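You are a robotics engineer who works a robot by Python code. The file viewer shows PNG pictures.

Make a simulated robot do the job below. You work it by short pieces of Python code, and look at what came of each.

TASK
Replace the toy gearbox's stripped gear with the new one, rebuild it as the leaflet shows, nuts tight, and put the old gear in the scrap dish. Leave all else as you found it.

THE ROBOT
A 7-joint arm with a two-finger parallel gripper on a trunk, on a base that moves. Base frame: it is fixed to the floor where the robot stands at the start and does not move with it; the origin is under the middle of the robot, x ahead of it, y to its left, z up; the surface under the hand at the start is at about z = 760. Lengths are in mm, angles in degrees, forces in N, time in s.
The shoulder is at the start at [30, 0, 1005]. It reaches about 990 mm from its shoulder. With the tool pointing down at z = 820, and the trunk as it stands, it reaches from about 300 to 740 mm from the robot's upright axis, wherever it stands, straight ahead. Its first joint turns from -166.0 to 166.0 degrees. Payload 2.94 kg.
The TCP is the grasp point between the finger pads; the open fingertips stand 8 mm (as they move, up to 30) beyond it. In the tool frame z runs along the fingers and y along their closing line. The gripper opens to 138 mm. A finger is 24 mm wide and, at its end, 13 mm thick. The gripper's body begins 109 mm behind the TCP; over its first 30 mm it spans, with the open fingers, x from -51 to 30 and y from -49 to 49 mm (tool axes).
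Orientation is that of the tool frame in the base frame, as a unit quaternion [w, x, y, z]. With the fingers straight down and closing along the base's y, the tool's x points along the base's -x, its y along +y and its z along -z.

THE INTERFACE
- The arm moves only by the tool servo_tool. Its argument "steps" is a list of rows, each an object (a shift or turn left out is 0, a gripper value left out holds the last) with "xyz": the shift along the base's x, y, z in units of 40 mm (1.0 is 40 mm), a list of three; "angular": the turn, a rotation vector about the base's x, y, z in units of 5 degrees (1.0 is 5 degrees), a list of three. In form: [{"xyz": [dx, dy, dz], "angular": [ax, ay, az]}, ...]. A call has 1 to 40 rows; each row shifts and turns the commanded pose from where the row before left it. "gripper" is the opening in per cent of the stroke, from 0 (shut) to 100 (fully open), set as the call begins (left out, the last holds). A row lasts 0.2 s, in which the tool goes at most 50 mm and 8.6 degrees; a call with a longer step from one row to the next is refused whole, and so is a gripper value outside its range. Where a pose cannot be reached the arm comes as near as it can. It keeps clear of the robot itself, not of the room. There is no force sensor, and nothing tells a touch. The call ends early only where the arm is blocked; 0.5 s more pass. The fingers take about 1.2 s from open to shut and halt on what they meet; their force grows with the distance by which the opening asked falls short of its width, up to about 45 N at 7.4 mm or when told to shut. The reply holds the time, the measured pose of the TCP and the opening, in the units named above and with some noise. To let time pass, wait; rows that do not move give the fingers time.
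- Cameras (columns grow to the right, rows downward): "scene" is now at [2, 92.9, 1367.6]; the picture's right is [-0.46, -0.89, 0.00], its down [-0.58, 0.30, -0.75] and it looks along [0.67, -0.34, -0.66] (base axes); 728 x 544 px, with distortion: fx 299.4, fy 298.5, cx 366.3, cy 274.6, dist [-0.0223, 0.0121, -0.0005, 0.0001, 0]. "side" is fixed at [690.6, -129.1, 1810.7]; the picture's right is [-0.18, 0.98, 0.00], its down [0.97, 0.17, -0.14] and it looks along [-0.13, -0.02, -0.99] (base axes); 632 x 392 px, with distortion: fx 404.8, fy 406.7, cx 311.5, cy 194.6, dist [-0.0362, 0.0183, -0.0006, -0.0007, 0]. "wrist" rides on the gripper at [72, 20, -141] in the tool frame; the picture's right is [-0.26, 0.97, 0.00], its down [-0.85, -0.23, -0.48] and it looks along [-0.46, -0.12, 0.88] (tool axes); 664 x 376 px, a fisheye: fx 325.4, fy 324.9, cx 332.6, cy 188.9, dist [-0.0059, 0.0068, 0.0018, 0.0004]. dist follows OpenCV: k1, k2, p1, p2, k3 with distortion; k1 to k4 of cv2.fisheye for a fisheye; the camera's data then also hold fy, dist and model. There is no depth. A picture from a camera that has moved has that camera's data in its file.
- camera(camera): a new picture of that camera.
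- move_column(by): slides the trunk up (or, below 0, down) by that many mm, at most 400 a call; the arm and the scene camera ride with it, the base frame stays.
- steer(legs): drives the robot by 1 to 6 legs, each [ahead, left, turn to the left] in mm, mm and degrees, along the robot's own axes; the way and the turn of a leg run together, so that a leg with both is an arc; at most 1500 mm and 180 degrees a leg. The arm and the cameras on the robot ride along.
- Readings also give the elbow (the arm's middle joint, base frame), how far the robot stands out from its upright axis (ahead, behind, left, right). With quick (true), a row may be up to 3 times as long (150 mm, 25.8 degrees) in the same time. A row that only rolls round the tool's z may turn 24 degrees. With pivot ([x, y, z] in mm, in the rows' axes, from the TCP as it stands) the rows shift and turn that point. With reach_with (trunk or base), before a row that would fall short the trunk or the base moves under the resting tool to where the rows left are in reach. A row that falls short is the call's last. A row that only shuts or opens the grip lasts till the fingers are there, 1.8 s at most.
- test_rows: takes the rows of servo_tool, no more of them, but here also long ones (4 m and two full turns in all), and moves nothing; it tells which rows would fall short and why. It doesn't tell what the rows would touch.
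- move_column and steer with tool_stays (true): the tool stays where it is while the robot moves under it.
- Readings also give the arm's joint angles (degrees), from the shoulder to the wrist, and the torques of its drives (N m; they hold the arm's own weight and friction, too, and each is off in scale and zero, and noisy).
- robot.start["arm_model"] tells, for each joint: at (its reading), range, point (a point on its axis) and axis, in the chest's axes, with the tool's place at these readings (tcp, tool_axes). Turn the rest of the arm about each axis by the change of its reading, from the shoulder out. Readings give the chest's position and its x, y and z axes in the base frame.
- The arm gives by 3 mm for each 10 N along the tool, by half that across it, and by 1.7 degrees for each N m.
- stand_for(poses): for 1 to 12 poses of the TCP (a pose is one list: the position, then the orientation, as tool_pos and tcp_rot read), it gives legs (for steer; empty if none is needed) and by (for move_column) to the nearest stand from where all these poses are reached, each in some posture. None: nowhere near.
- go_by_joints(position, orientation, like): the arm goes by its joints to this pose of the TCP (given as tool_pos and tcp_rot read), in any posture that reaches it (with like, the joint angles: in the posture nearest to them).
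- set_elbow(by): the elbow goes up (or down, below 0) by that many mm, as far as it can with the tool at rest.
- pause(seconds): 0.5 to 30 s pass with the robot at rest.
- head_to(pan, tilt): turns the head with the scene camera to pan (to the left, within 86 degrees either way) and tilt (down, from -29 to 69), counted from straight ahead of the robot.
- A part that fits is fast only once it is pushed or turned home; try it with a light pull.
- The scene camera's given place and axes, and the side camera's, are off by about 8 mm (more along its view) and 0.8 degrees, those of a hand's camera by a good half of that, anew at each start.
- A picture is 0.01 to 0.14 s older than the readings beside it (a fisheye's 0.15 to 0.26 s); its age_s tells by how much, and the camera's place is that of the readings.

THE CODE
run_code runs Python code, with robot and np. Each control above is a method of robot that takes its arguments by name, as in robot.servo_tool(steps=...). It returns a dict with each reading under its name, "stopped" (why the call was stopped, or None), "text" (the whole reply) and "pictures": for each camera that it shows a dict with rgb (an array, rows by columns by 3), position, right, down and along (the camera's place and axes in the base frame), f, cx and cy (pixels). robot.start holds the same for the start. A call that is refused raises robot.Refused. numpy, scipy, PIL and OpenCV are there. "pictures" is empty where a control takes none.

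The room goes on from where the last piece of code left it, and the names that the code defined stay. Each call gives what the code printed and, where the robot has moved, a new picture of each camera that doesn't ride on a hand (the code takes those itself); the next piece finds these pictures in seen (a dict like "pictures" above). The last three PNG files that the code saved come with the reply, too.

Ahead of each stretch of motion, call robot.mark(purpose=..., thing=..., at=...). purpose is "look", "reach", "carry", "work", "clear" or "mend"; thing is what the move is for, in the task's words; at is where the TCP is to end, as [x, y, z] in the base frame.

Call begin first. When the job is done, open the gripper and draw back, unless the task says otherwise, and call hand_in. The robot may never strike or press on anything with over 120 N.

Request:
begin()

```text
The code runs in /workdir/runs/start0.
time_s: 0.0
tool_pos: [287.7, -422.9, 970.4]
tcp_rot: [0.0, -0.001, 1.0, 0.0]
gripper_width: 138.1
joint angles: [62.8, 19.9, 5.3, 90.3, -1.9, 69.9, -57.1]
joint torques: [0.31, -12.29, 0.98, -6.17, -0.04, 0.03, 0.07]
elbow: [103.4, -134.9, 1328.9]
trunk travel left (down, up): [-225.0, 229.0]
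robot x, y, heading: [1.2, 1.0, 0.2]
stands out: [338.0, 283.0, 283.0, 516.0]
chest position: [0.1, -1.2, 1004.9]
chest axes: [[1.0, 0.0, 0.0], [0.0, 1.0, 0.0], [0.0, 0.0, 1.0]]
head pan, tilt: [-27.2, 41.0]
at 0 s; pictures: scene, side
```

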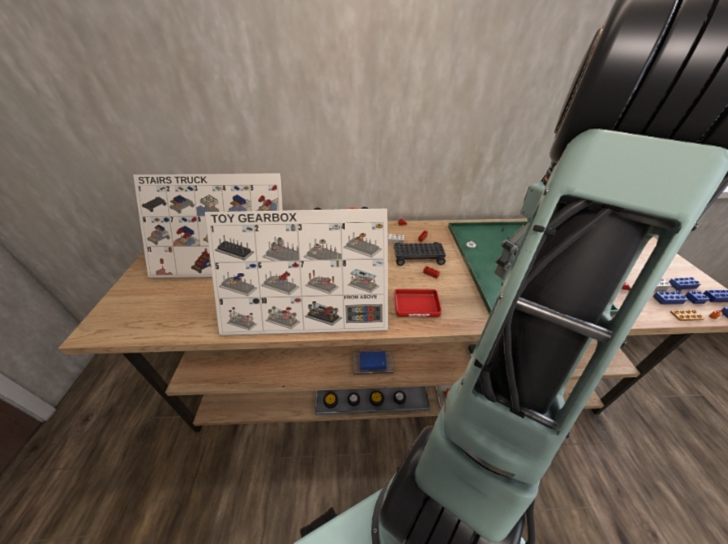

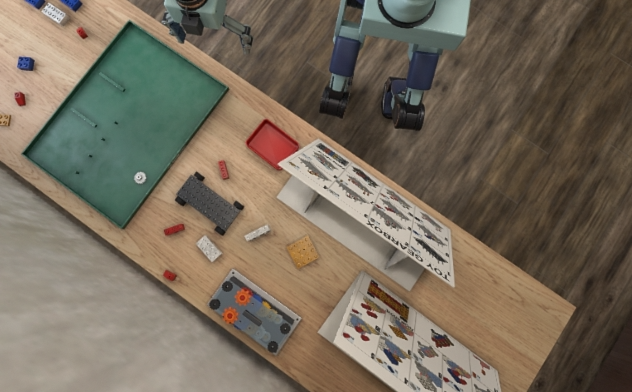

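```python
import cv2, os, json
from PIL import Image
print(robot.start.keys())
print(robot.start['text'])
print(robot.start['arm_model'])
P=robot.start['pictures']
for k,v in P.items():
    print(k,{a:b for a,b in v.items() if a!='rgb'})
def save(img,name,box=None,s=1):
    if isinstance(img,dict): img=img['rgb']
    if box: img=img[box[1]:box[3],box[0]:box[2]]
    if s!=1: img=cv2.resize(img,None,fx=s,fy=s,interpolation=cv2.INTER_CUBIC)
    Image.fromarray(np.ascontiguousarray(img)).save(name)
save(P['scene'],'a.png',(200,195,400,345),6)
save(P['side'],'b.png',(190,250,330,370),7)
w=robot.camera(camera='wrist')
print(w['text'])
save(w['pictures']['wrist'],'c.png',None,2)
```

```text
dict_keys(['stopped', 'text', 'time_s', 'tool_pos', 'tcp_rot', 'gripper_width', 'joint angles', 'joint torques', 'elbow', 'trunk travel left (down, up)', 'robot x, y, heading', 'stands out', 'chest position', 'chest axes', 'head pan, tilt', 'pictures', 'arm_model'])
time_s: 0.0
tool_pos: [287.7, -422.9, 970.4]
tcp_rot: [0.0, -0.001, 1.0, 0.0]
gripper_width: 138.1
joint angles: [62.8, 19.9, 5.3, 90.3, -1.9, 69.9, -57.1]
joint torques: [0.31, -12.29, 0.98, -6.17, -0.04, 0.03, 0.07]
elbow: [103.4, -134.9, 1328.9]
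trunk travel left (down, up): [-225.0, 229.0]
robot x, y, heading: [1.2, 1.0, 0.2]
stands out: [338.0, 283.0, 283.0, 516.0]
chest position: [0.1, -1.2, 1004.9]
chest axes: [[1.0, 0.0, 0.0], [0.0, 1.0, 0.0], [0.0, 0.0, 1.0]]
head pan, tilt: [-27.2, 41.0]
{'at': [62.8, 19.92, 5.34, 90.29, -1.94, 69.88, -57.11], 'range': [[-164.0, 164.0], [-84.0, 118.0], [-147.0, 147.0], [2.0, 147.0], [-164.0, 164.0], [-115.0, 115.0], [-172.0, 172.0]], 'point': [[30.0, 0.0, -140.0], [30.0, 0.0, 0.0], [46.8, -32.7, 101.5], [103.5, -136.1, 326.8], [166.1, -235.0, 320.4], [287.4, -422.6, 238.5], [287.4, -422.6, 168.5]], 'axis': [[0.0, 0.0, -1.0], [0.8894, 0.4571, 0.0], [0.1558, -0.3031, 0.9401], [0.8455, 0.533, 0.0317], [0.5099, -0.7884, -0.344], [0.8397, 0.543, 0.0], [0.0, 0.0, -1.0]], 'slides': [False, False, False, False, False, False, False], 'tcp': [287.4, -422.6, -33.5], 'tool_axes': [[-1.0, 0.0, 0.0], [0.0, 1.0, 0.0], [0.0, 0.0, -1.0]]}
scene {'position': array([   2. ,   92.9, 1367.6]), 'right': array([-0.4573, -0.8893,  0.    ]), 'down': array([-0.5837,  0.3002, -0.7544]), 'along': array([ 0.6709, -0.345 , -0.6564]), 'f': 299.4, 'cx': 366.3, 'cy': 274.6, 'fy': 298.5, 'dist': array([-0.0223,  0.0121, -0.0005,  0.0001,  0.    ]), 'model': 'radial', 'age_s': 0.09}
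wrist {'position': array([ 213.9, -402.9, 1113.6]), 'right': array([0.2632, 0.9648, 0.0018]), 'down': array([ 0.8474, -0.2321,  0.4775]), 'along': array([ 0.4611, -0.1242, -0.8786]), 'f': 325.4, 'cx': 332.6, 'cy': 188.9, 'fy': 324.9, 'dist': array([-0.0059,  0.0068,  0.0018,  0.0004]), 'model': 'fisheye', 'age_s': 0.198}
side {'position': array([ 690.6, -129.1, 1810.7]), 'right': array([-0.1765,  0.9843,  0.    ]), 'down': array([ 0.975 ,  0.1749, -0.1371]), 'along': array([-0.1349, -0.0242, -0.9906]), 'f': 404.8, 'cx': 311.5, 'cy': 194.6, 'fy': 406.7, 'dist': array([-0.0362,  0.0183, -0.0006, -0.0007,  0.    ]), 'model': 'radial', 'age_s': 0.079}
taken
at 0 s; pictures: a.png, b.png, c.png
```

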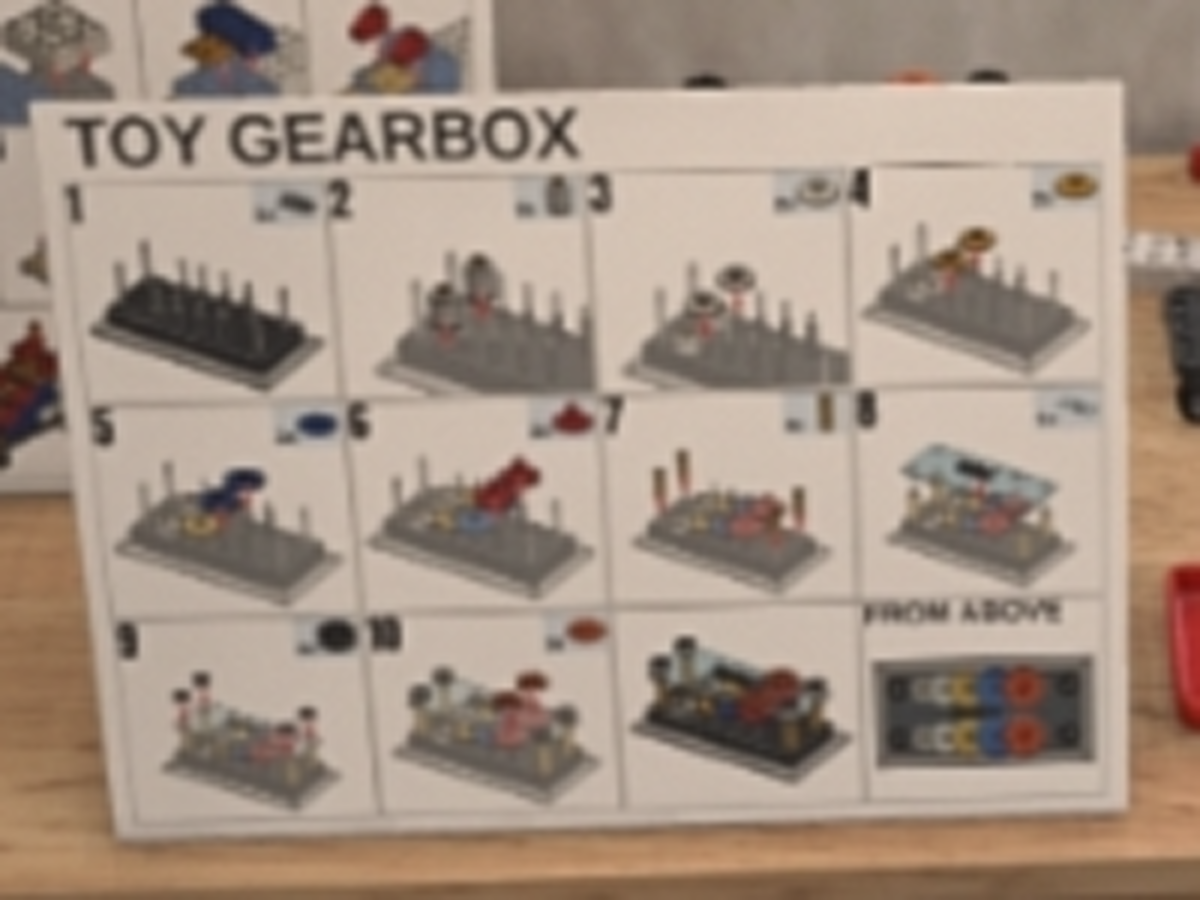

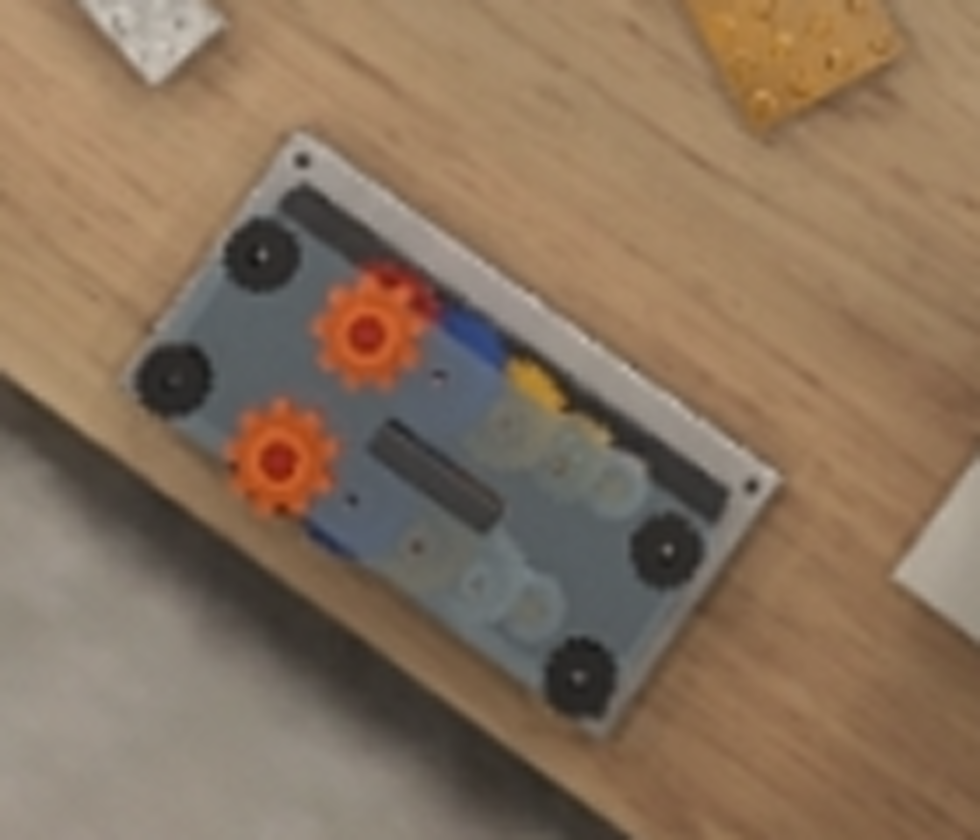

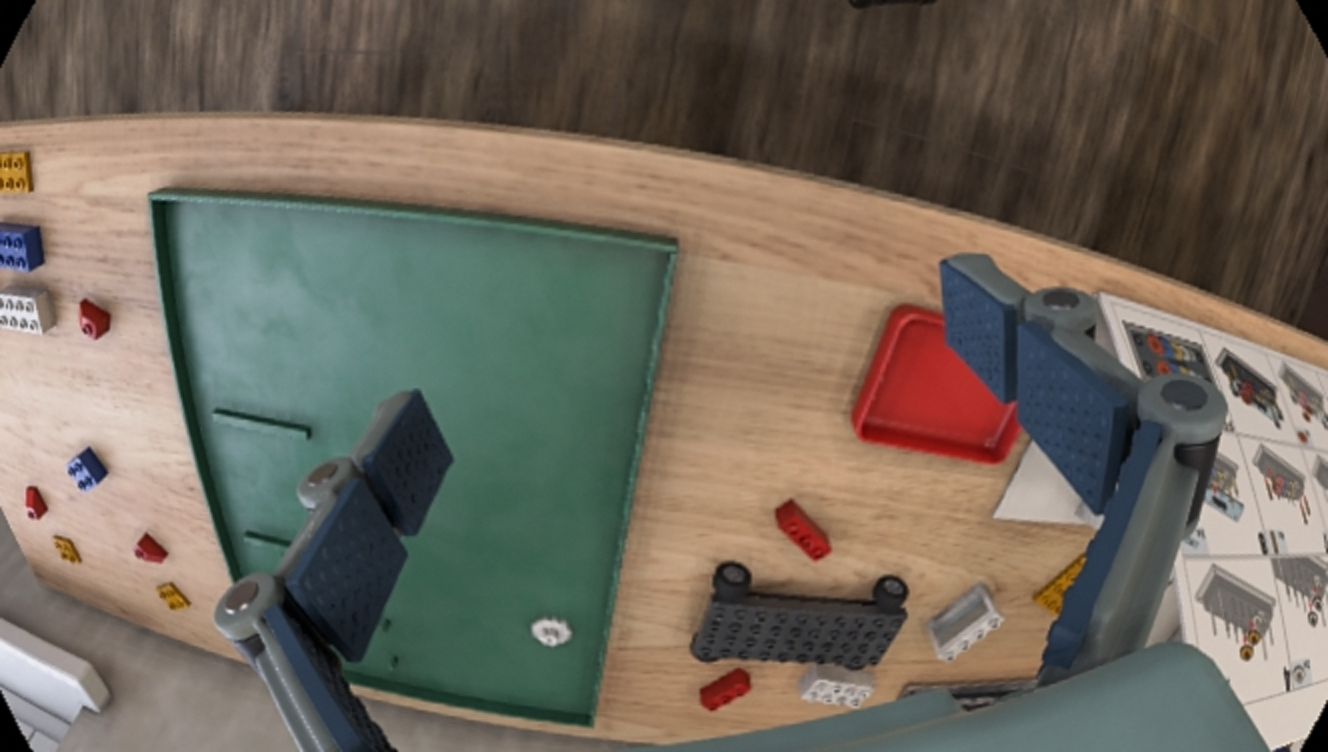

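```python
from scipy.spatial.transform import Rotation as Rot
def K(c): return np.array([[c['f'],0,c['cx']],[0,c.get('fy',c['f']),c['cy']],[0,0,1.]])
def Rc(c): return np.array([c['right'],c['down'],c['along']]).T
def ray(c,uv):
    uv=np.array(uv,float).reshape(-1,1,2)
    if c['model']=='fisheye': n=cv2.fisheye.undistortPoints(uv,K(c),np.array(c['dist']))
    else: n=cv2.undistortPoints(uv,K(c),np.array(c['dist']))
    n=n.reshape(-1,2); d=np.c_[n,np.ones(len(n))]@Rc(c).T
    return d/np.linalg.norm(d,axis=1)[:,None]
def onz(c,uv,z):
    d=ray(c,uv); t=(z-c['position'][2])/d[:,2]
    r=c['position']+d*t[:,None]
    return r[0] if len(r)==1 else r
def proj(c,X):
    X=np.array(X,float).reshape(-1,3); Y=(X-c['position'])@Rc(c)
    if c['model']=='fisheye':
        r=np.hypot(Y[:,0],Y[:,1]); th=np.arctan2(r,Y[:,2]); k=c['dist']
        td=th*(1+k[0]*th**2+k[1]*th**4+k[2]*th**6+k[3]*th**8)
        s=td/np.maximum(r,1e-9)
        uv=np.c_[c['f']*Y[:,0]*s+c['cx'],c['fy']*Y[:,1]*s+c['cy']]
    else:
        uv=cv2.projectPoints(Y.reshape(-1,1,3),np.zeros(3),np.zeros(3),K(c),np.array(c['dist']))[0].reshape(-1,2)
    return uv[0] if len(uv)==1 else uv
def tri(obs):
    A=np.zeros((3,3));b=np.zeros(3)
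    for c,uv in obs:
        d=ray(c,uv)[0];M=np.eye(3)-np.outer(d,d);A+=M;b+=M@c['position']
    X=np.linalg.solve(A,b)
    return X,[np.round(proj(c,X)-np.array(uv),1) for c,uv in obs]
def shot(name,n=6):
    ps=[robot.camera(camera=name)['pictures'][name] for i in range(n)]
    c=dict(ps[-1]); c['rgb']=np.clip(np.mean([p['rgb'].astype(float) for p in ps],0)+.5,0,255).astype(np.uint8)
    for k in ('position','right','down','along'): c[k]=np.mean([p[k] for p in ps],0)
    return c
np.set_printoptions(suppress=True,precision=1,linewidth=150)
S0=shot('side',8); C0=shot('scene',8); W0=shot('wrist',6)
print(robot.camera(camera='side')['time_s'])
save(S0,'a.png',None,2.4)
save(S0,'b.png',(195,255,315,365),9)
save(C0,'c.png',(200,195,400,345),7)
for n,uv,z in [('newgear',(140,177.5),765),('dish',(272,144),765),('edge1',(228,89),780),('tablecorner',(574,307),760),('tableedge',(130,0),760),('tableback',(0,162),760),('tb2',(303,391),760)]:
    print(n,onz(S0,uv,z))
for p in [(298,130),(782,483),(600,740),(122,378)]:
    print(onz(S0,(190+p[0]/7-.5,250+p[1]/7-.5),765))
print(tri([(S0,(140,177.5)),(C0,(471,244)),(W0,(551/2,631/2))]))
```

```text
Traceback (most recent call last):
  File "code2", line 38, in <module>
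    print(robot.camera(camera='side')['time_s'])
          ~~~~~~~~~~~~~~~~~~~~~~~~~~~^^^^^^^^^^
KeyError: 'time_s'
at 0 s; pictures: none, as the robot has not moved
```

```python
save(S0,'a.png',None,2.4)
save(S0,'b.png',(195,255,315,365),9)
save(C0,'c.png',(200,195,400,345),7)
for n,uv,z in [('newgear',(140,177.5),765),('dish',(272,144),765),('edge1',(228,89),780),('tablecorner',(574,307),760),('tableedge',(130,0),760),('tableback',(0,162),760),('tb2',(303,391),760)]:
    print(n,onz(S0,uv,z))
for p in [(298,130),(782,483),(600,740),(122,378)]:
    print(onz(S0,(190+p[0]/7-.5,250+p[1]/7-.5),765))
print(tri([(S0,(140,177.5)),(C0,(471,244)),(W0,(551/2,631/2))]))
```

```text
newgear [ 583.5 -607.7  765. ]
dish [ 433.8 -281.7  765. ]
edge1 [ 310.3 -424.2  780. ]
tablecorner [713.8 558.3 760. ]
tableedge [  92.2 -759.8  760. ]
tableback [ 608.9 -993.9  760. ]
tb2 [1032.1  -89.   760. ]
[ 769.3 -320.7  765. ]
[ 860.5 -124.8  765. ]
[ 959.2 -172.5  765. ]
[ 866.9 -365.7  765. ]
(array([ 583.4, -600.4,  782. ]), [array([-0. , -0.7]), array([-1.4, -0.5]), array([-1.8, -0.9])])
at 0 s; pictures: a.png, b.png, c.png
```

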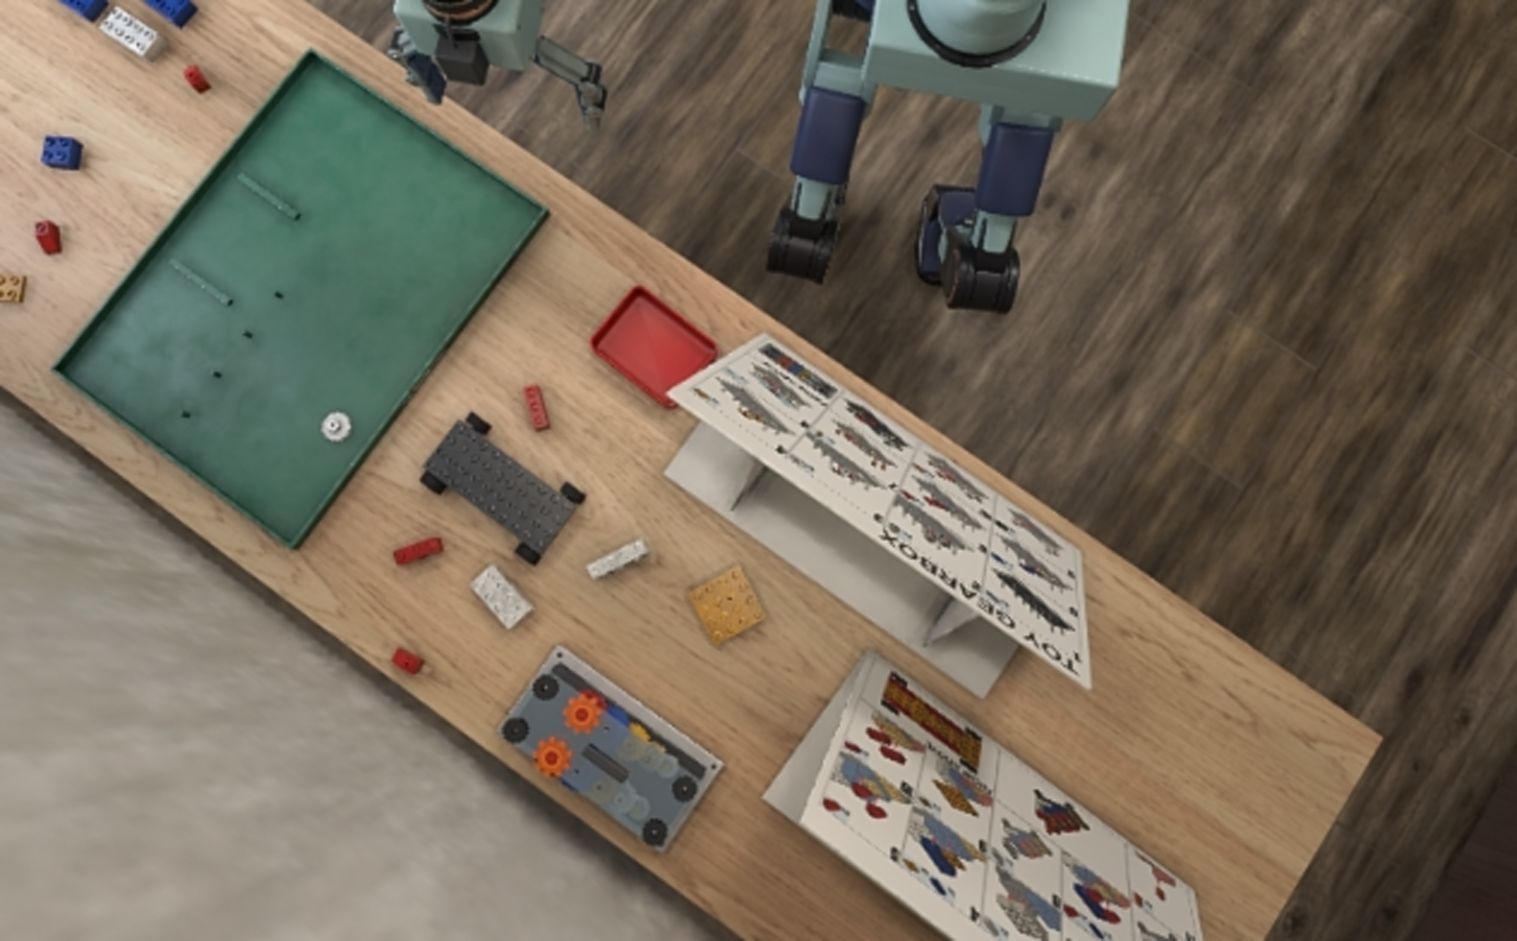

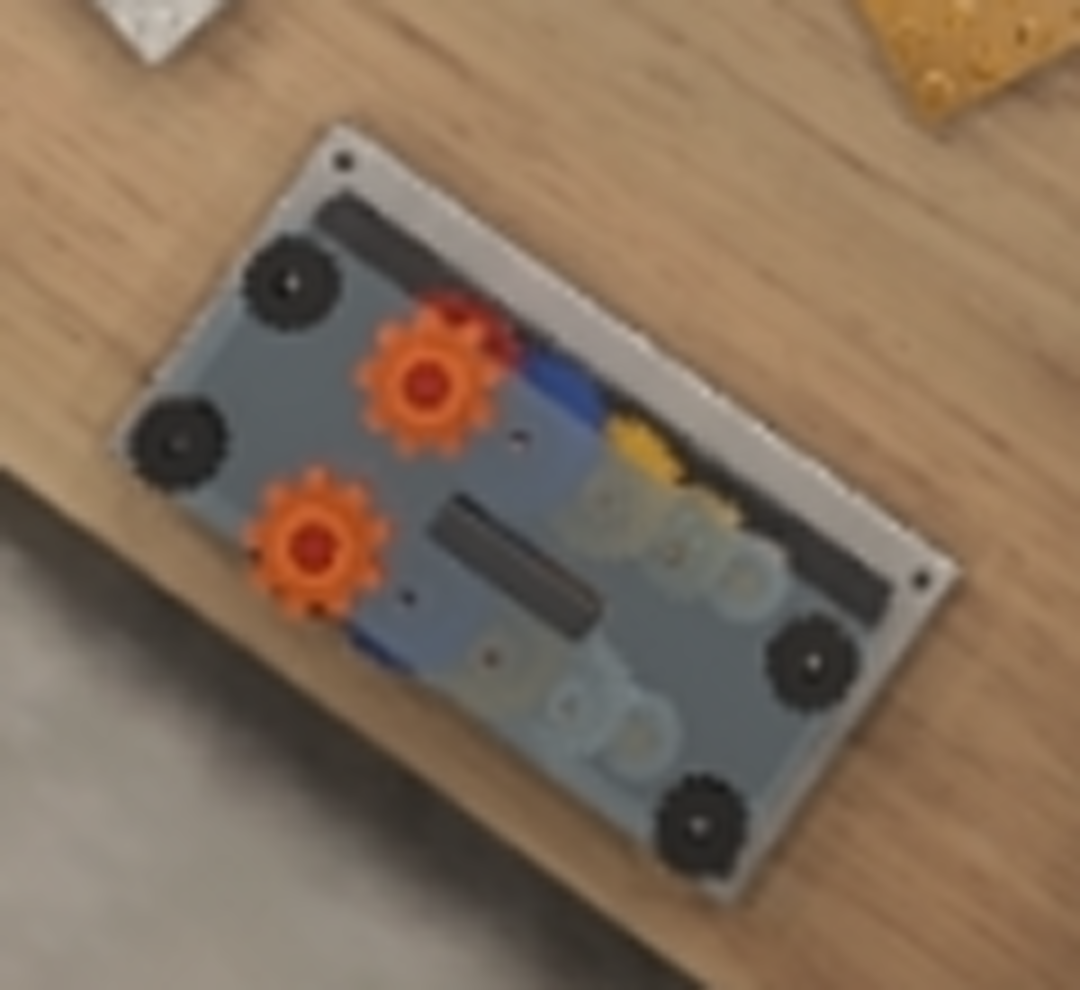

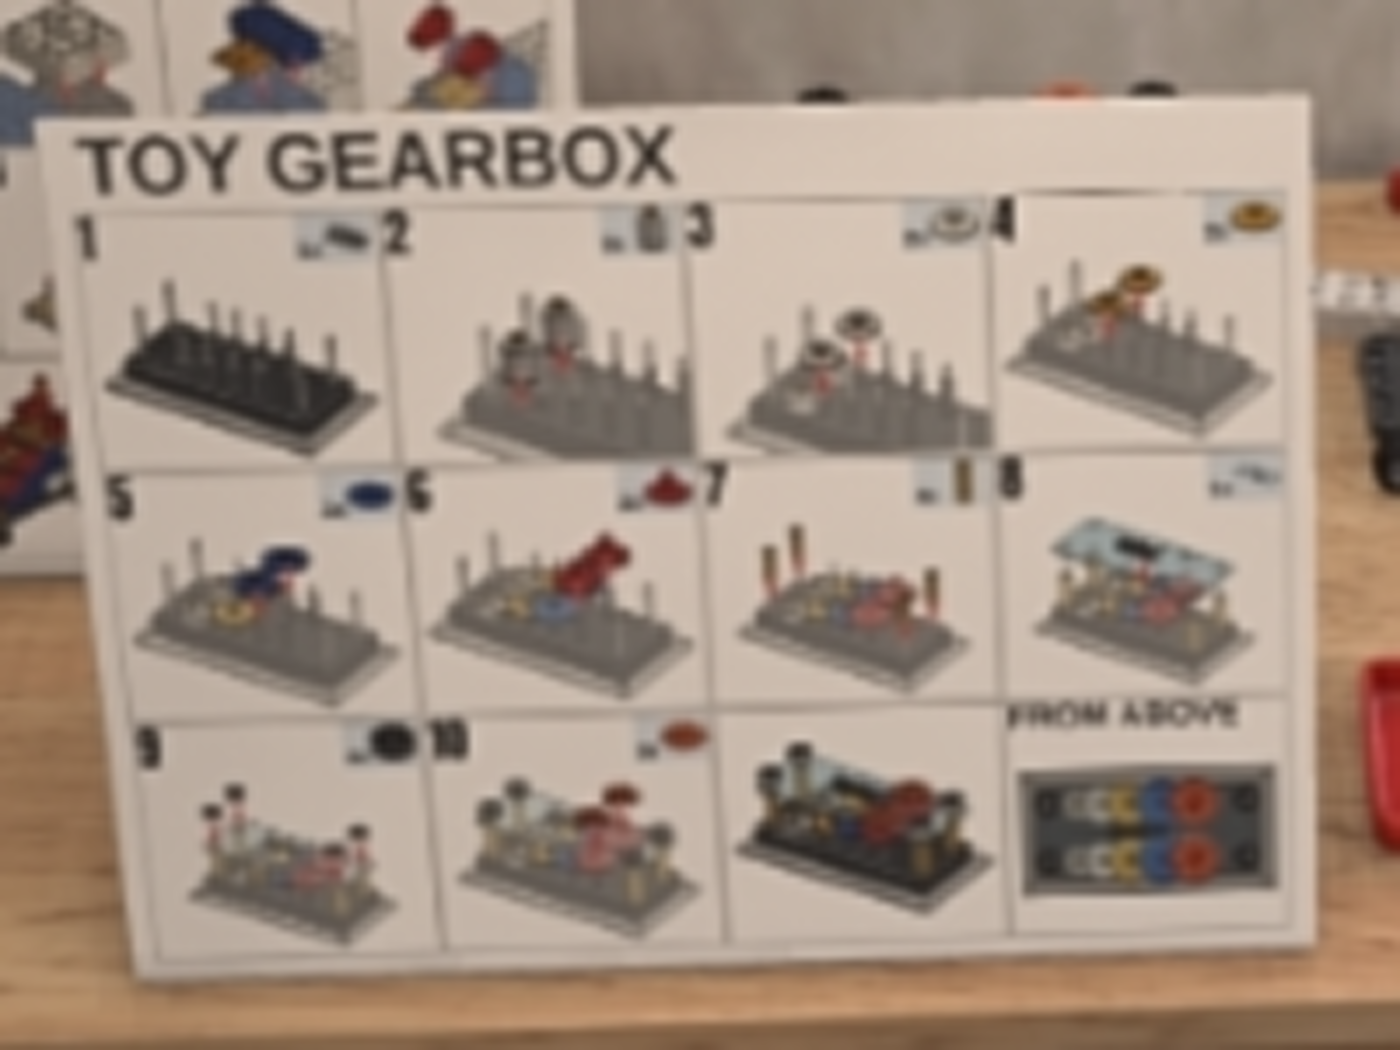

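```python
e=onz(S0,(574,307),760)-onz(S0,(130,0),760); e/=np.linalg.norm(e); print(e, np.degrees(np.arctan2(-e[0],e[1])))
V=np.array([e[0],e[1],0]); U=np.array([e[1],-e[0],0])
def uv(X): X=np.array(X); return np.array([X@U,X@V,X[...,2]]).T
def B(u,v,z): return U*u+V*v+np.array([0,0,z])
s=lambda x,y:((x+.5)/2.4-.5,(y+.5)/2.4-.5)
g=lambda x,y:(195+(x+.5)/9-.5,255+(y+.5)/9-.5)
c7=lambda x,y:(200+(x+.5)/7-.5,195+(y+.5)/7-.5)
for n,a,b in [('leaf TL',s(1090,688),c7(36,119)),('leaf TR',s(668,391),c7(1309,95)),('leaf BR',s(764,334),c7(1316,946)),('leaf BL',s(1081,551),c7(137,980)),('corner',s(1382,738),(60,349))]:
    X,r=tri([(S0,a),(C0,b)]); print(n,X,uv(X),r)
for n,p,z in [('nutNR',g(291,282),830),('nutFR',g(179,443),830),('nutNL',g(812,662),830),('nutFL',g(700,824),830),('wheelN',g(428,385),835),('wheelF',g(314,546),835),
  ('peg1',s(279,295),770),('peg2',s(248,334),770),('peg3',s(217,374),770),('peg4',s(186,414),770),('rail1a',s(240,176),770),('rail1b',s(298,216),770),('rail2a',s(172,262),770),('rail2b',s(231,302),770),
  ('tray',s(313,50),775),('tray',s(549,211),775),('tray',s(295,547),775),('tray',s(53,369),775),('new',s(336,426),770),('dish',s(655,345),765),
  ('knee',s(800,280),400),('knee',s(980,312),400),('knee',s(800,280),500),('knee',s(980,312),500),('chest',s(1100,120),800),('chest',s(865,85),800)]:
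    X=onz(S0,p,z); print(n,X,uv(X))
def quat(yaw):
    # fingers down; yaw=0: closing along base y, tool x along -x
    R=Rot.from_euler('z',yaw,degrees=True)*Rot.from_quat([0,1,0,0]); q=R.as_quat(); return [q[3],q[0],q[1],q[2]]
poses=[list(onz(S0,p,830))+quat(-25) for p in (g(291,282),g(179,443),g(812,662),g(700,824))]
print(robot.stand_for(poses=poses))
print(robot.stand_for(poses=poses+[list(onz(S0,s(336,426),770))+quat(-25)]))
print(robot.stand_for(poses=poses+[list(onz(S0,s(336,426),770))+quat(-25),list(onz(S0,s(186,414),770))+quat(-25)]))
save(C0,'a.png',None,2)
save(S0,'b.png',(10,10,240,240),5)
save(W0,'c.png',(230,280,330,350),10)
```

```text
[0.4 0.9 0. ] -25.249405654000945
leaf TL [ 708.8  145.6 1032.4] [ 578.9  434.  1032.4] [array([-1.4, -0.4]), array([-1.3, -0.1])]
leaf TR [ 532.1 -227.6 1031.7] [ 578.4   21.1 1031.7] [array([-1.6, -1.2]), array([-1.7,  0.3])]
leaf BR [ 399.3 -166.9  773.3] [432.3  19.3 773.3] [array([-1.2, -0.8]), array([-1.5,  0.2])]
leaf BL [574.5 209.3 774. ] [430.4 434.4 774. ] [array([-1. , -0.2]), array([-1.1,  0.1])]
corner [713.6 558.4 763.4] [407.3 809.5 763.4] [array([-0.7, -0. ]), array([-0.8,  0. ])]
nutNR [ 807.5 -312.6  830. ] [863.7  61.7 830. ]
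nutFR [ 853.4 -333.3  830. ] [914.   62.5 830. ]
nutNL [ 878.3 -159.1  830. ] [862.3 230.7 830. ]
nutFL [ 923.6 -180.2  830. ] [912.2 230.9 830. ]
wheelN [ 826.3 -271.   835. ] [862.9 107.4 835. ]
wheelF [ 871.8 -292.2  835. ] [913.2 107.6 835. ]
peg1 [ 450.7 -704.5  770. ] [ 708.2 -445.   770. ]
peg2 [ 500.2 -727.9  770. ] [ 762.9 -445.   770. ]
peg3 [ 550.2 -750.8  770. ] [ 817.9 -444.4  770. ]
peg4 [ 599.8 -773.6  770. ] [ 872.4 -443.8  770. ]
rail1a [ 322.5 -783.4  770. ] [ 625.8 -571.   770. ]
rail1b [ 357.4 -705.9  770. ] [ 624.3 -486.   770. ]
rail2a [ 434.5 -834.   770. ] [ 748.7 -569.   770. ]
rail2b [ 467.9 -756.   770. ] [ 745.7 -484.2  770. ]
tray [ 160.8 -735.3  775. ] [ 459.1 -596.4  775. ]
tray [ 304.5 -425.2  775. ] [ 456.8 -254.7  775. ]
tray [ 719.4 -617.2  775. ] [ 913.9 -251.3  775. ]
tray [ 577.6 -930.2  775. ] [ 919.2 -595.   775. ]
new [ 583.4 -606.3  770. ] [ 786.3 -299.5  770. ]
dish [ 432.1 -280.3  765. ] [510.4 -69.2 765. ]
knee [ 204.8 -137.   400. ] [243.7 -36.6 400. ]
knee [205.5 137.9 400. ] [127.  212.4 400. ]
knee [ 239.2 -136.4  500. ] [274.6 -21.4 500. ]
knee [239.9 119.  500. ] [166.2 209.9 500. ]
chest [100.7 163.5 800. ] [ 21.3 190.8 800. ]
chest [ 107.3 -101.2  800. ] [140.2 -45.8 800. ]
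{'stopped': None, 'text': 'legs: None\nby: None', 'legs': None, 'by': None, 'pictures': {}}
{'stopped': None, 'text': 'legs: None\nby: None', 'legs': None, 'by': None, 'pictures': {}}
{'stopped': None, 'text': 'legs: None\nby: None', 'legs': None, 'by': None, 'pictures': {}}
at 0 s; pictures: scene, side, a.png, b.png, c.png
```

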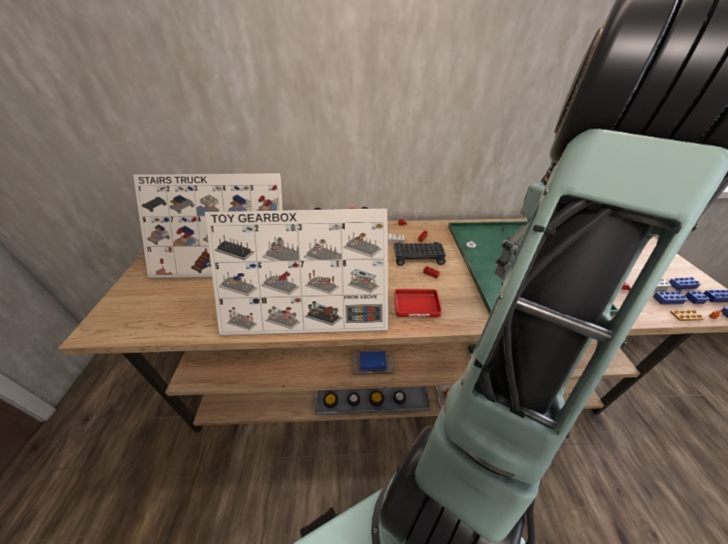

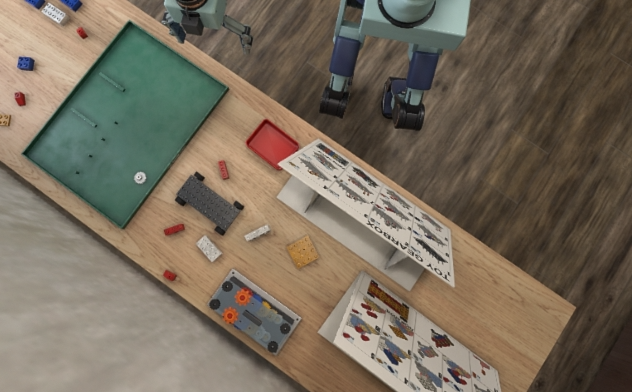

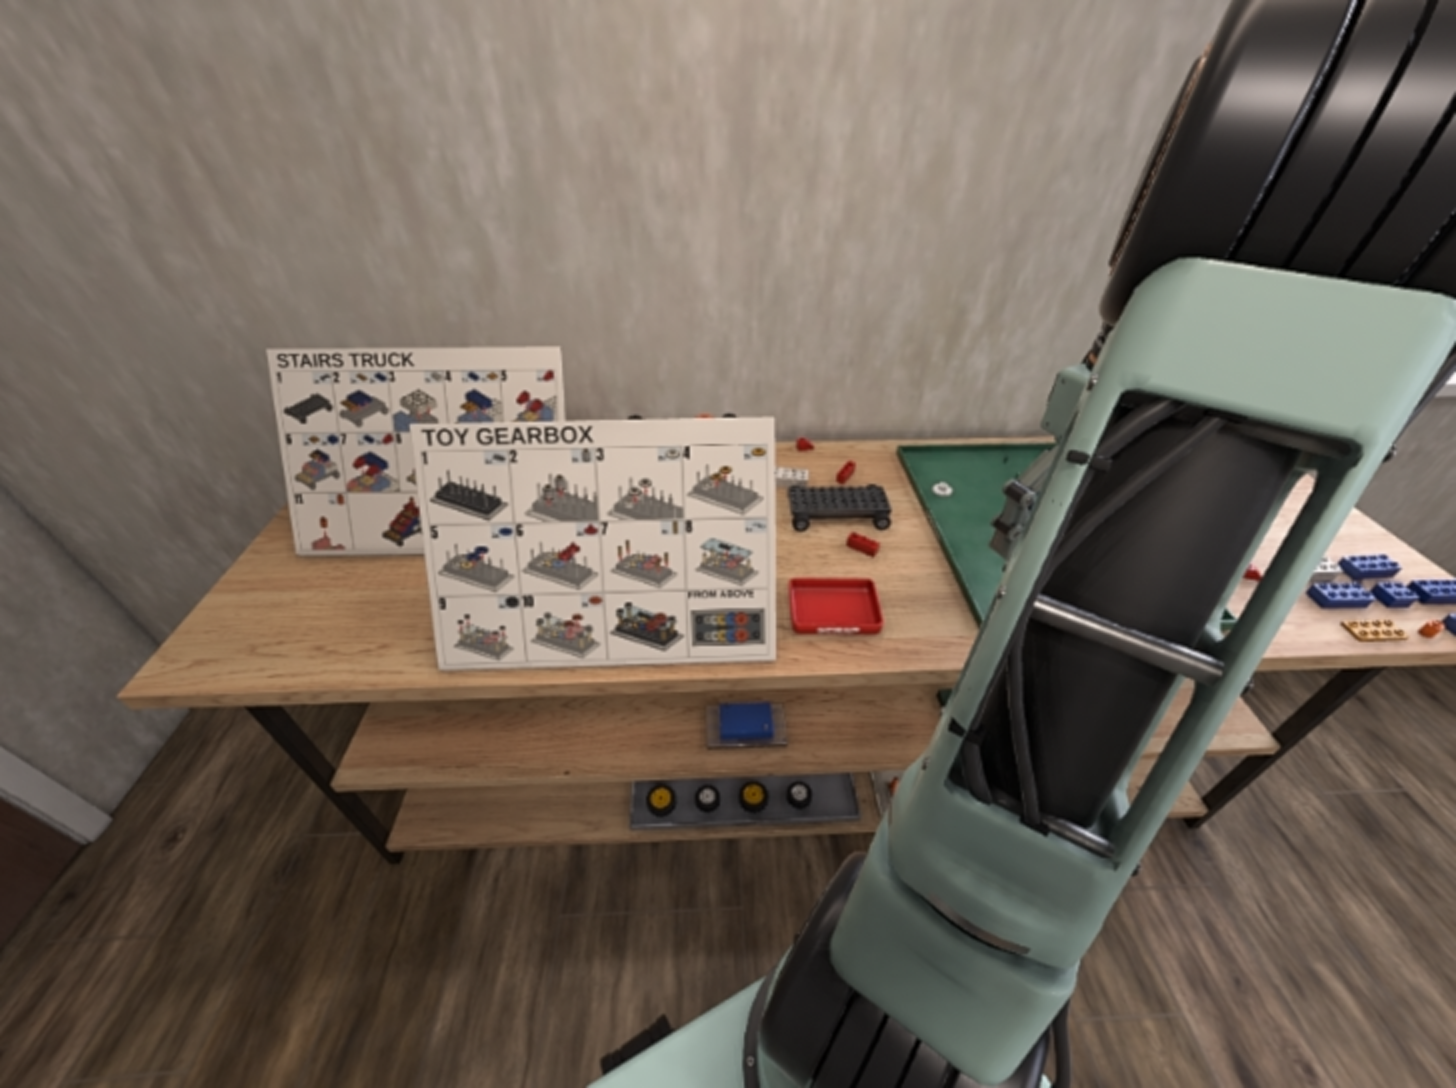

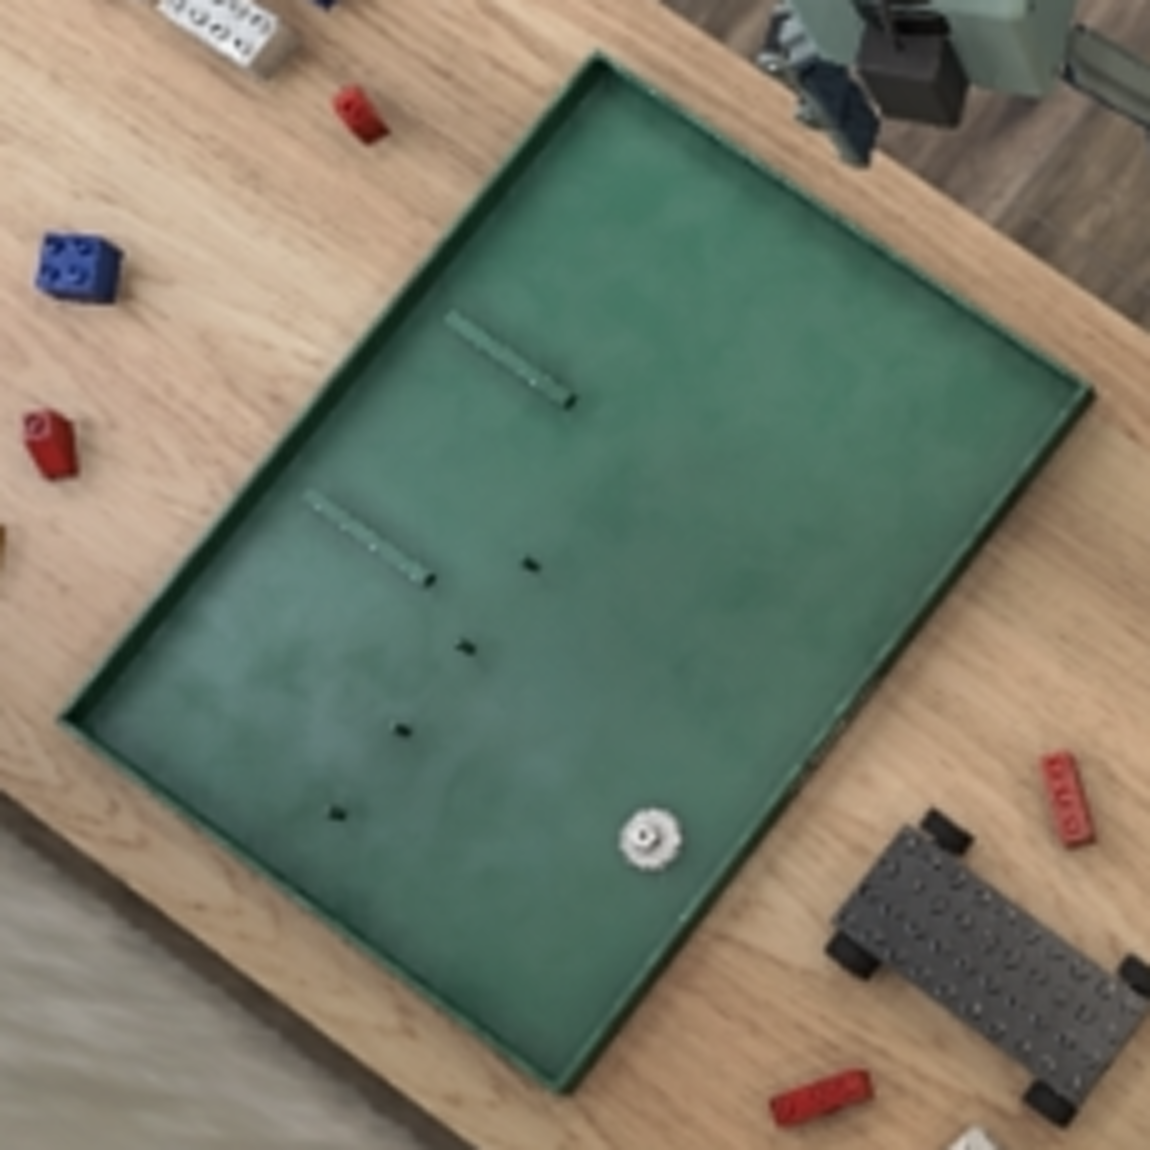

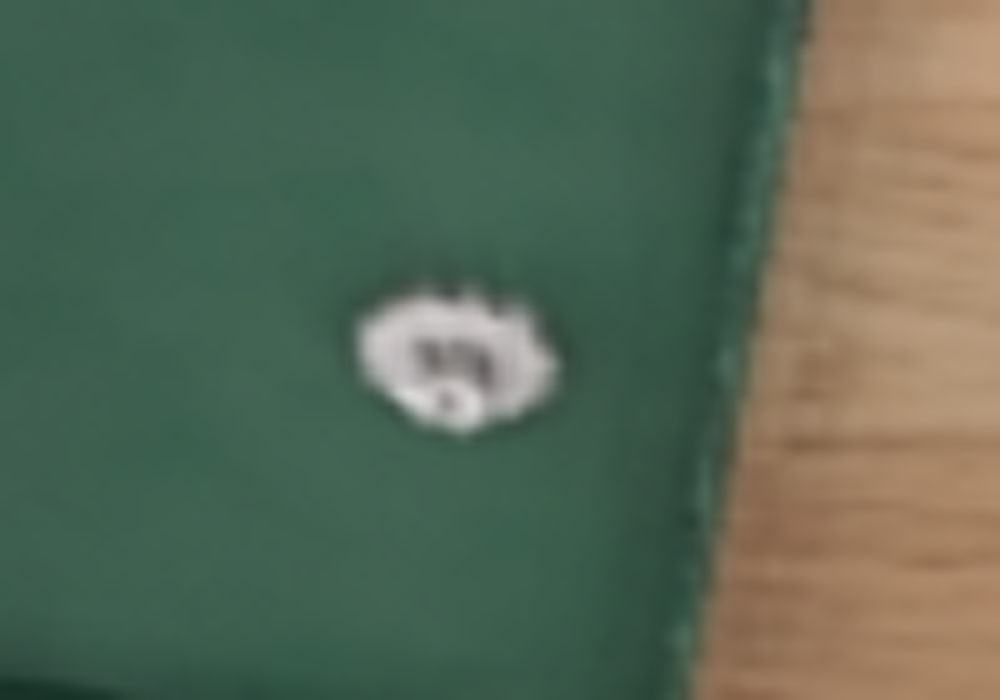

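```python
for u in (760,800,830,850,865,880,900,915):
    r=robot.stand_for(poses=[list(B(u,146,830))+quat(-25)])
    print(u,r['legs'],r['by'])
for p in poses:
    r=robot.stand_for(poses=[p]); print(np.array(p),r['legs'],r['by'])
def rows_to(p0,R0,p1,R1,n):
    dp=(np.array(p1)-p0)/n/40; dr=(R1*R0.inv()).as_rotvec(degrees=True)/n/5
    return [{'xyz':list(map(float,dp)),'angular':list(map(float,dr))} for i in range(n)]
p0=np.array(robot.start['tool_pos']);R0=Rot.from_quat([0,1,0,0])
print(robot.test_rows(steps=rows_to(p0,R0,B(864,62,835),R0,10))['text'])
```

```text
760 [[225.0, 0.0, 0.0]] 0.0
800 [[225.0, 0.0, 0.0]] 100.0
830 [[225.0, 0.0, 0.0]] 100.0
850 [[225.0, 0.0, 0.0]] 100.0
865 [[225.0, 0.0, 0.0]] 100.0
880 [[225.0, 0.0, 0.0]] 100.0
900 [[225.0, 0.0, 0.0]] 100.0
915 None None
[ 807.5 -312.6  830.     0.     0.2    1.     0. ] [[225.0, 0.0, 0.0]] 100.0
[ 853.4 -333.3  830.     0.     0.2    1.     0. ] None None
[ 878.3 -159.1  830.     0.     0.2    1.     0. ] [[300.0, 150.0, 0.0]] 100.0
[ 923.6 -180.2  830.     0.     0.2    1.     0. ] [[300.0, 150.0, 0.0], [0.0, 0.0, -15.0]] 100.0
would fall short: row 7, 8, 9, 10 (row 7: the arm is stretched; short by 19.0 mm and 0.0 degrees; no clear posture reaches the last pose from here; it does with the base 200.0 mm ahead and 0.0 to the left and the trunk moved by 150.0; with reach_with the robot looks for a place from which the rows are in reach)
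at 0 s; pictures: scene, side
```

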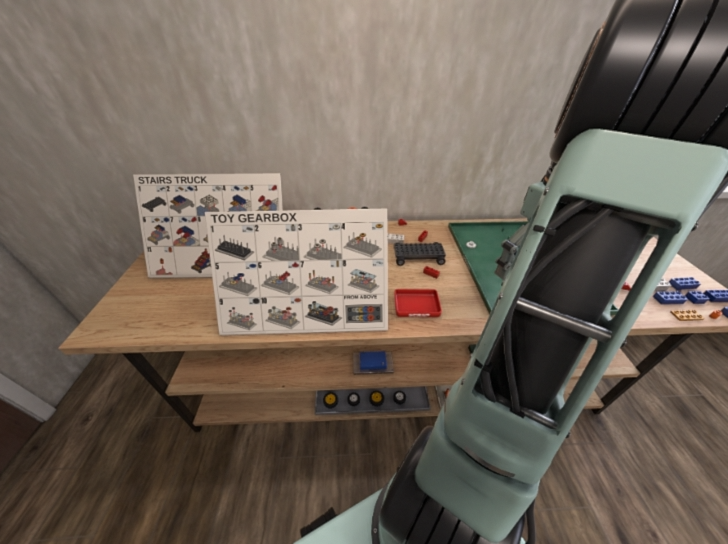

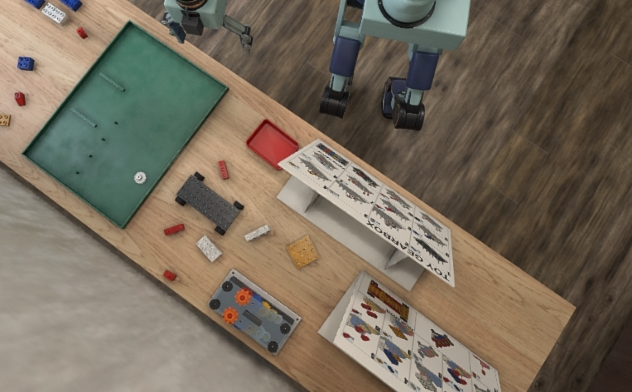

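```python
save(C0,'a.png',(100,330,260,450),7)
save(S0,'b.png',(300,0,490,150),7)
h=lambda x,y:((x+.5)/2-.5,(y+.5)/2-.5)
print('foot',uv(onz(C0,h(396,862),0)),uv(onz(C0,h(1192,826),0)))
for z in (100,150,200,250,300): print(z,'low shelf',uv(onz(C0,h(389,847),z)),uv(onz(C0,h(1204,813),z)))
for z in (350,400,450,500,550): print(z,'mid shelf',uv(onz(C0,h(334,782),z)),uv(onz(C0,h(1278,745),z)))
print('table edge lower',uv(onz(C0,h(118,696),760)),[uv(onz(C0,h(130,709),z)) for z in (735,725)])
AM=robot.start['arm_model']
AT=np.array(AM['at']);AP=np.array(AM['point']);AX=np.array(AM['axis']);AX/=np.linalg.norm(AX,axis=1)[:,None];RNG=np.array(AM['range'])
def fk(q):
    R=np.eye(3);t=np.zeros(3);pts=[]
    for i in range(7):
        pts.append(R@AP[i]+t)
        Ri=Rot.from_rotvec(AX[i]*np.radians(q[i]-AT[i])).as_matrix()
        t=t+R@(AP[i]-Ri@AP[i]);R=R@Ri
    return R@np.array(AM['tcp'])+t,R@np.array(AM['tool_axes']).T,np.array(pts)
print(fk(np.zeros(7)))
print(fk([0,90,0,2,0,88,0]))
```

```text
foot [515.3 803.3   0. ] [ 531.6 -984.3    0. ]
100 low shelf [505.3 776.7 100. ] [ 516.3 -949.1  100. ]
150 low shelf [483.8 749.4 150. ] [ 494.5 -908.3  150. ]
200 low shelf [462.4 722.1 200. ] [ 472.6 -867.6  200. ]
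250 low shelf [441.  694.8 250. ] [ 450.8 -826.8  250. ]
300 low shelf [419.6 667.5 300. ] [ 428.9 -786.   300. ]
350 mid shelf [516.5 784.9 350. ] [ 529.6 -967.7  350. ]
400 mid shelf [489.2 750.5 400. ] [ 501.7 -916.   400. ]
450 mid shelf [462.  716.1 450. ] [ 473.9 -864.3  450. ]
500 mid shelf [434.8 681.7 500. ] [ 446.  -812.6  500. ]
550 mid shelf [407.5 647.3 550. ] [ 418.1 -760.8  550. ]
table edge lower [413.6 817.4 760. ] [array([412. , 818.4, 735. ]), array([419.1, 830. , 725. ])]
(array([ 30.,  -0., 982.]), array([[ 1., -0.,  0.],
       [ 0.,  1., -0.],
       [-0.,  0.,  1.]]), array([[  30. ,    0. , -140. ],
       [  30. ,    0. ,    0. ],
       [  30. ,   -0. ,  108. ],
       [  64.2,   -0. ,  359.9],
       [  29.9,   -0. ,  472. ],
       [  30. ,   -0. ,  710. ],
       [  30. ,   -0. ,  780. ]]))
(array([ 741. ,    0. , -284.2]), array([[-1., -0., -0.],
       [-0.,  1.,  0.],
       [ 0.,  0., -1.]]), array([[  30. ,    0. , -140. ],
       [  30. ,    0. ,    0. ],
       [ 138. ,   -0. ,    0. ],
       [ 389.9,   -0. ,  -34.2],
       [ 503.2,   -0. ,   -3.9],
       [ 741. ,   -0. ,  -12.2],
       [ 741. ,   -0. ,  -82.2]]))
at 0 s; pictures: a.png, b.png
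```

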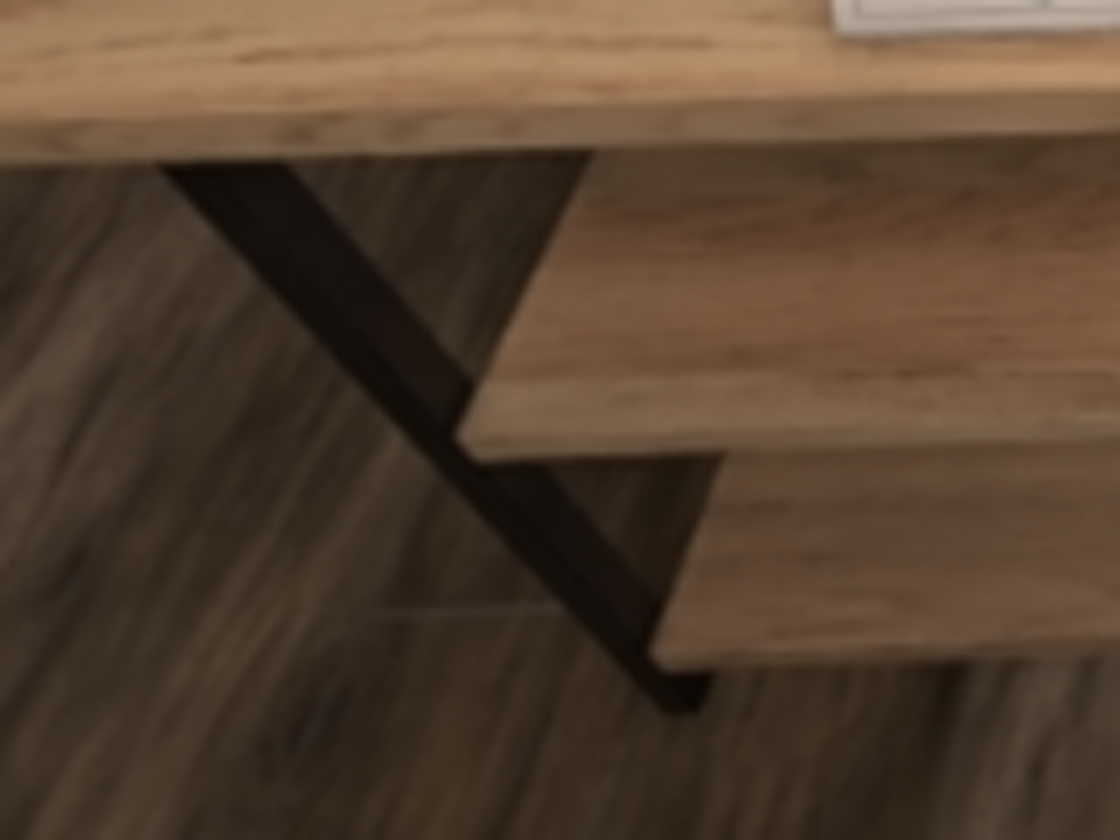

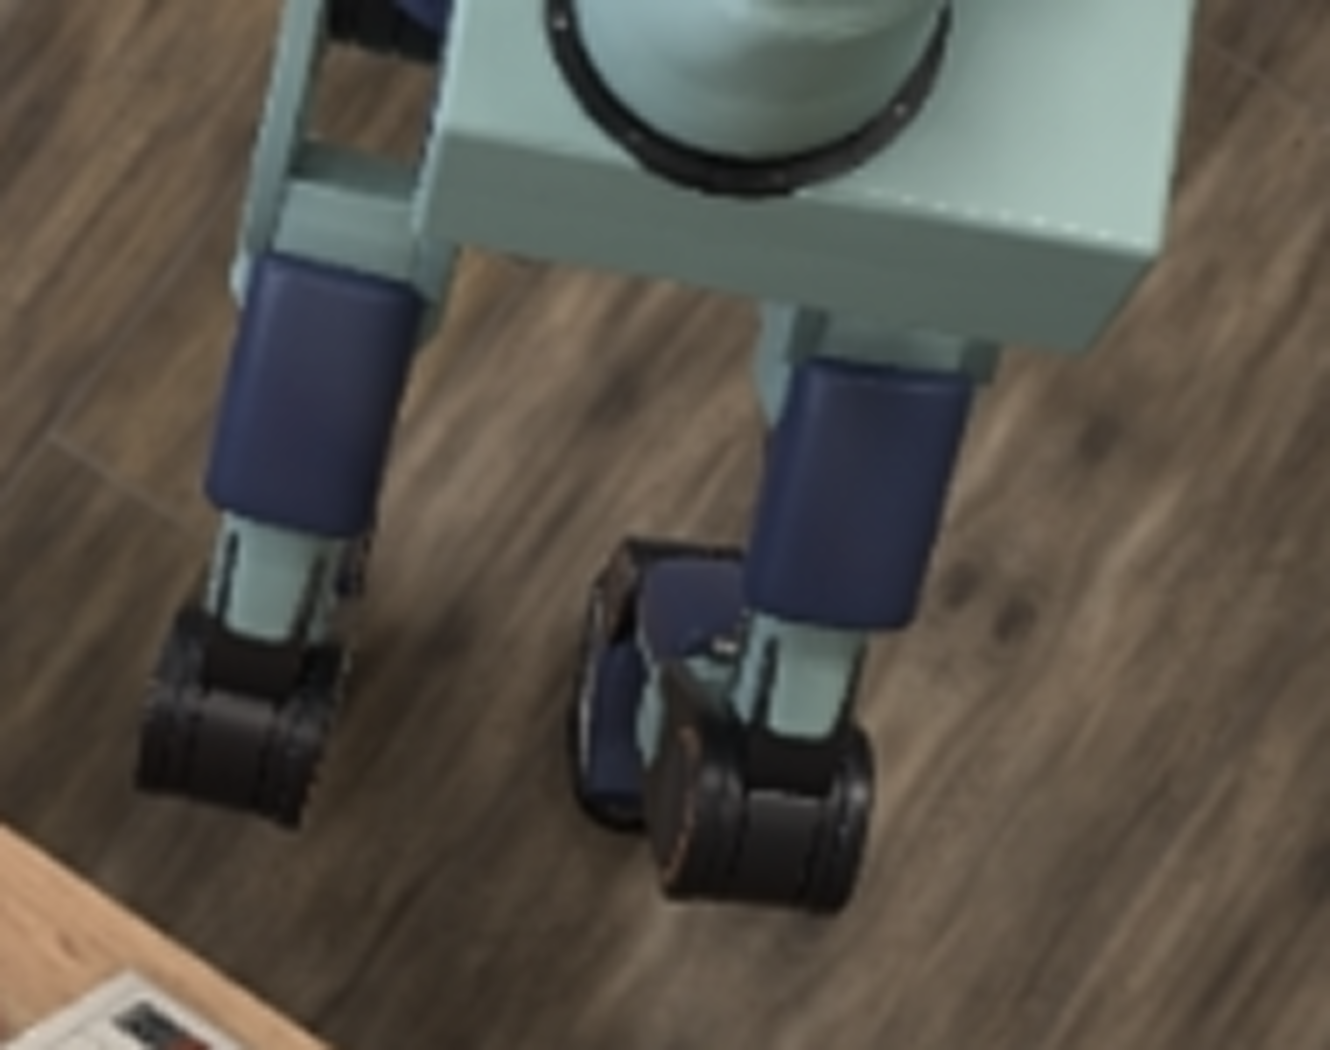

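```python
for i,j in [(3,0),(4,2),(5,4),(6,6),(-1,-9),(0,-7),(1,-5),(2,-3),(3,-1)]:
    b=np.array([75.*i,75.*j,0]); u_,v_,_=uv(b)
    r=robot.stand_for(poses=[list(B(u_+30+672,v_,833))+quat(-25)])
    print((i,j),round(u_),round(v_),r['legs'],r['by'])
print(robot.stand_for.__doc__, robot.steer.__doc__)
print([a for a in dir(robot) if not a.startswith('_')])
```

```text
(3, 0) 204 96 [[225.0, 0.0, 0.0]] 100.0
(4, 2) 207 264 [[300.0, 150.0, 0.0]] 100.0
(5, 4) 211 431 None None
(6, 6) 215 599 [[1050.0, 750.0, 0.0]] 100.0
(-1, -9) 220 -643 [[-75.0, -675.0, 0.0]] 100.0
(0, -7) 224 -475 None None
(1, -5) 228 -307 None None
(2, -3) 232 -140 None None
(3, -1) 235 28 None None
None None
['Refused', 'start']
at 0 s; pictures: scene, side
```

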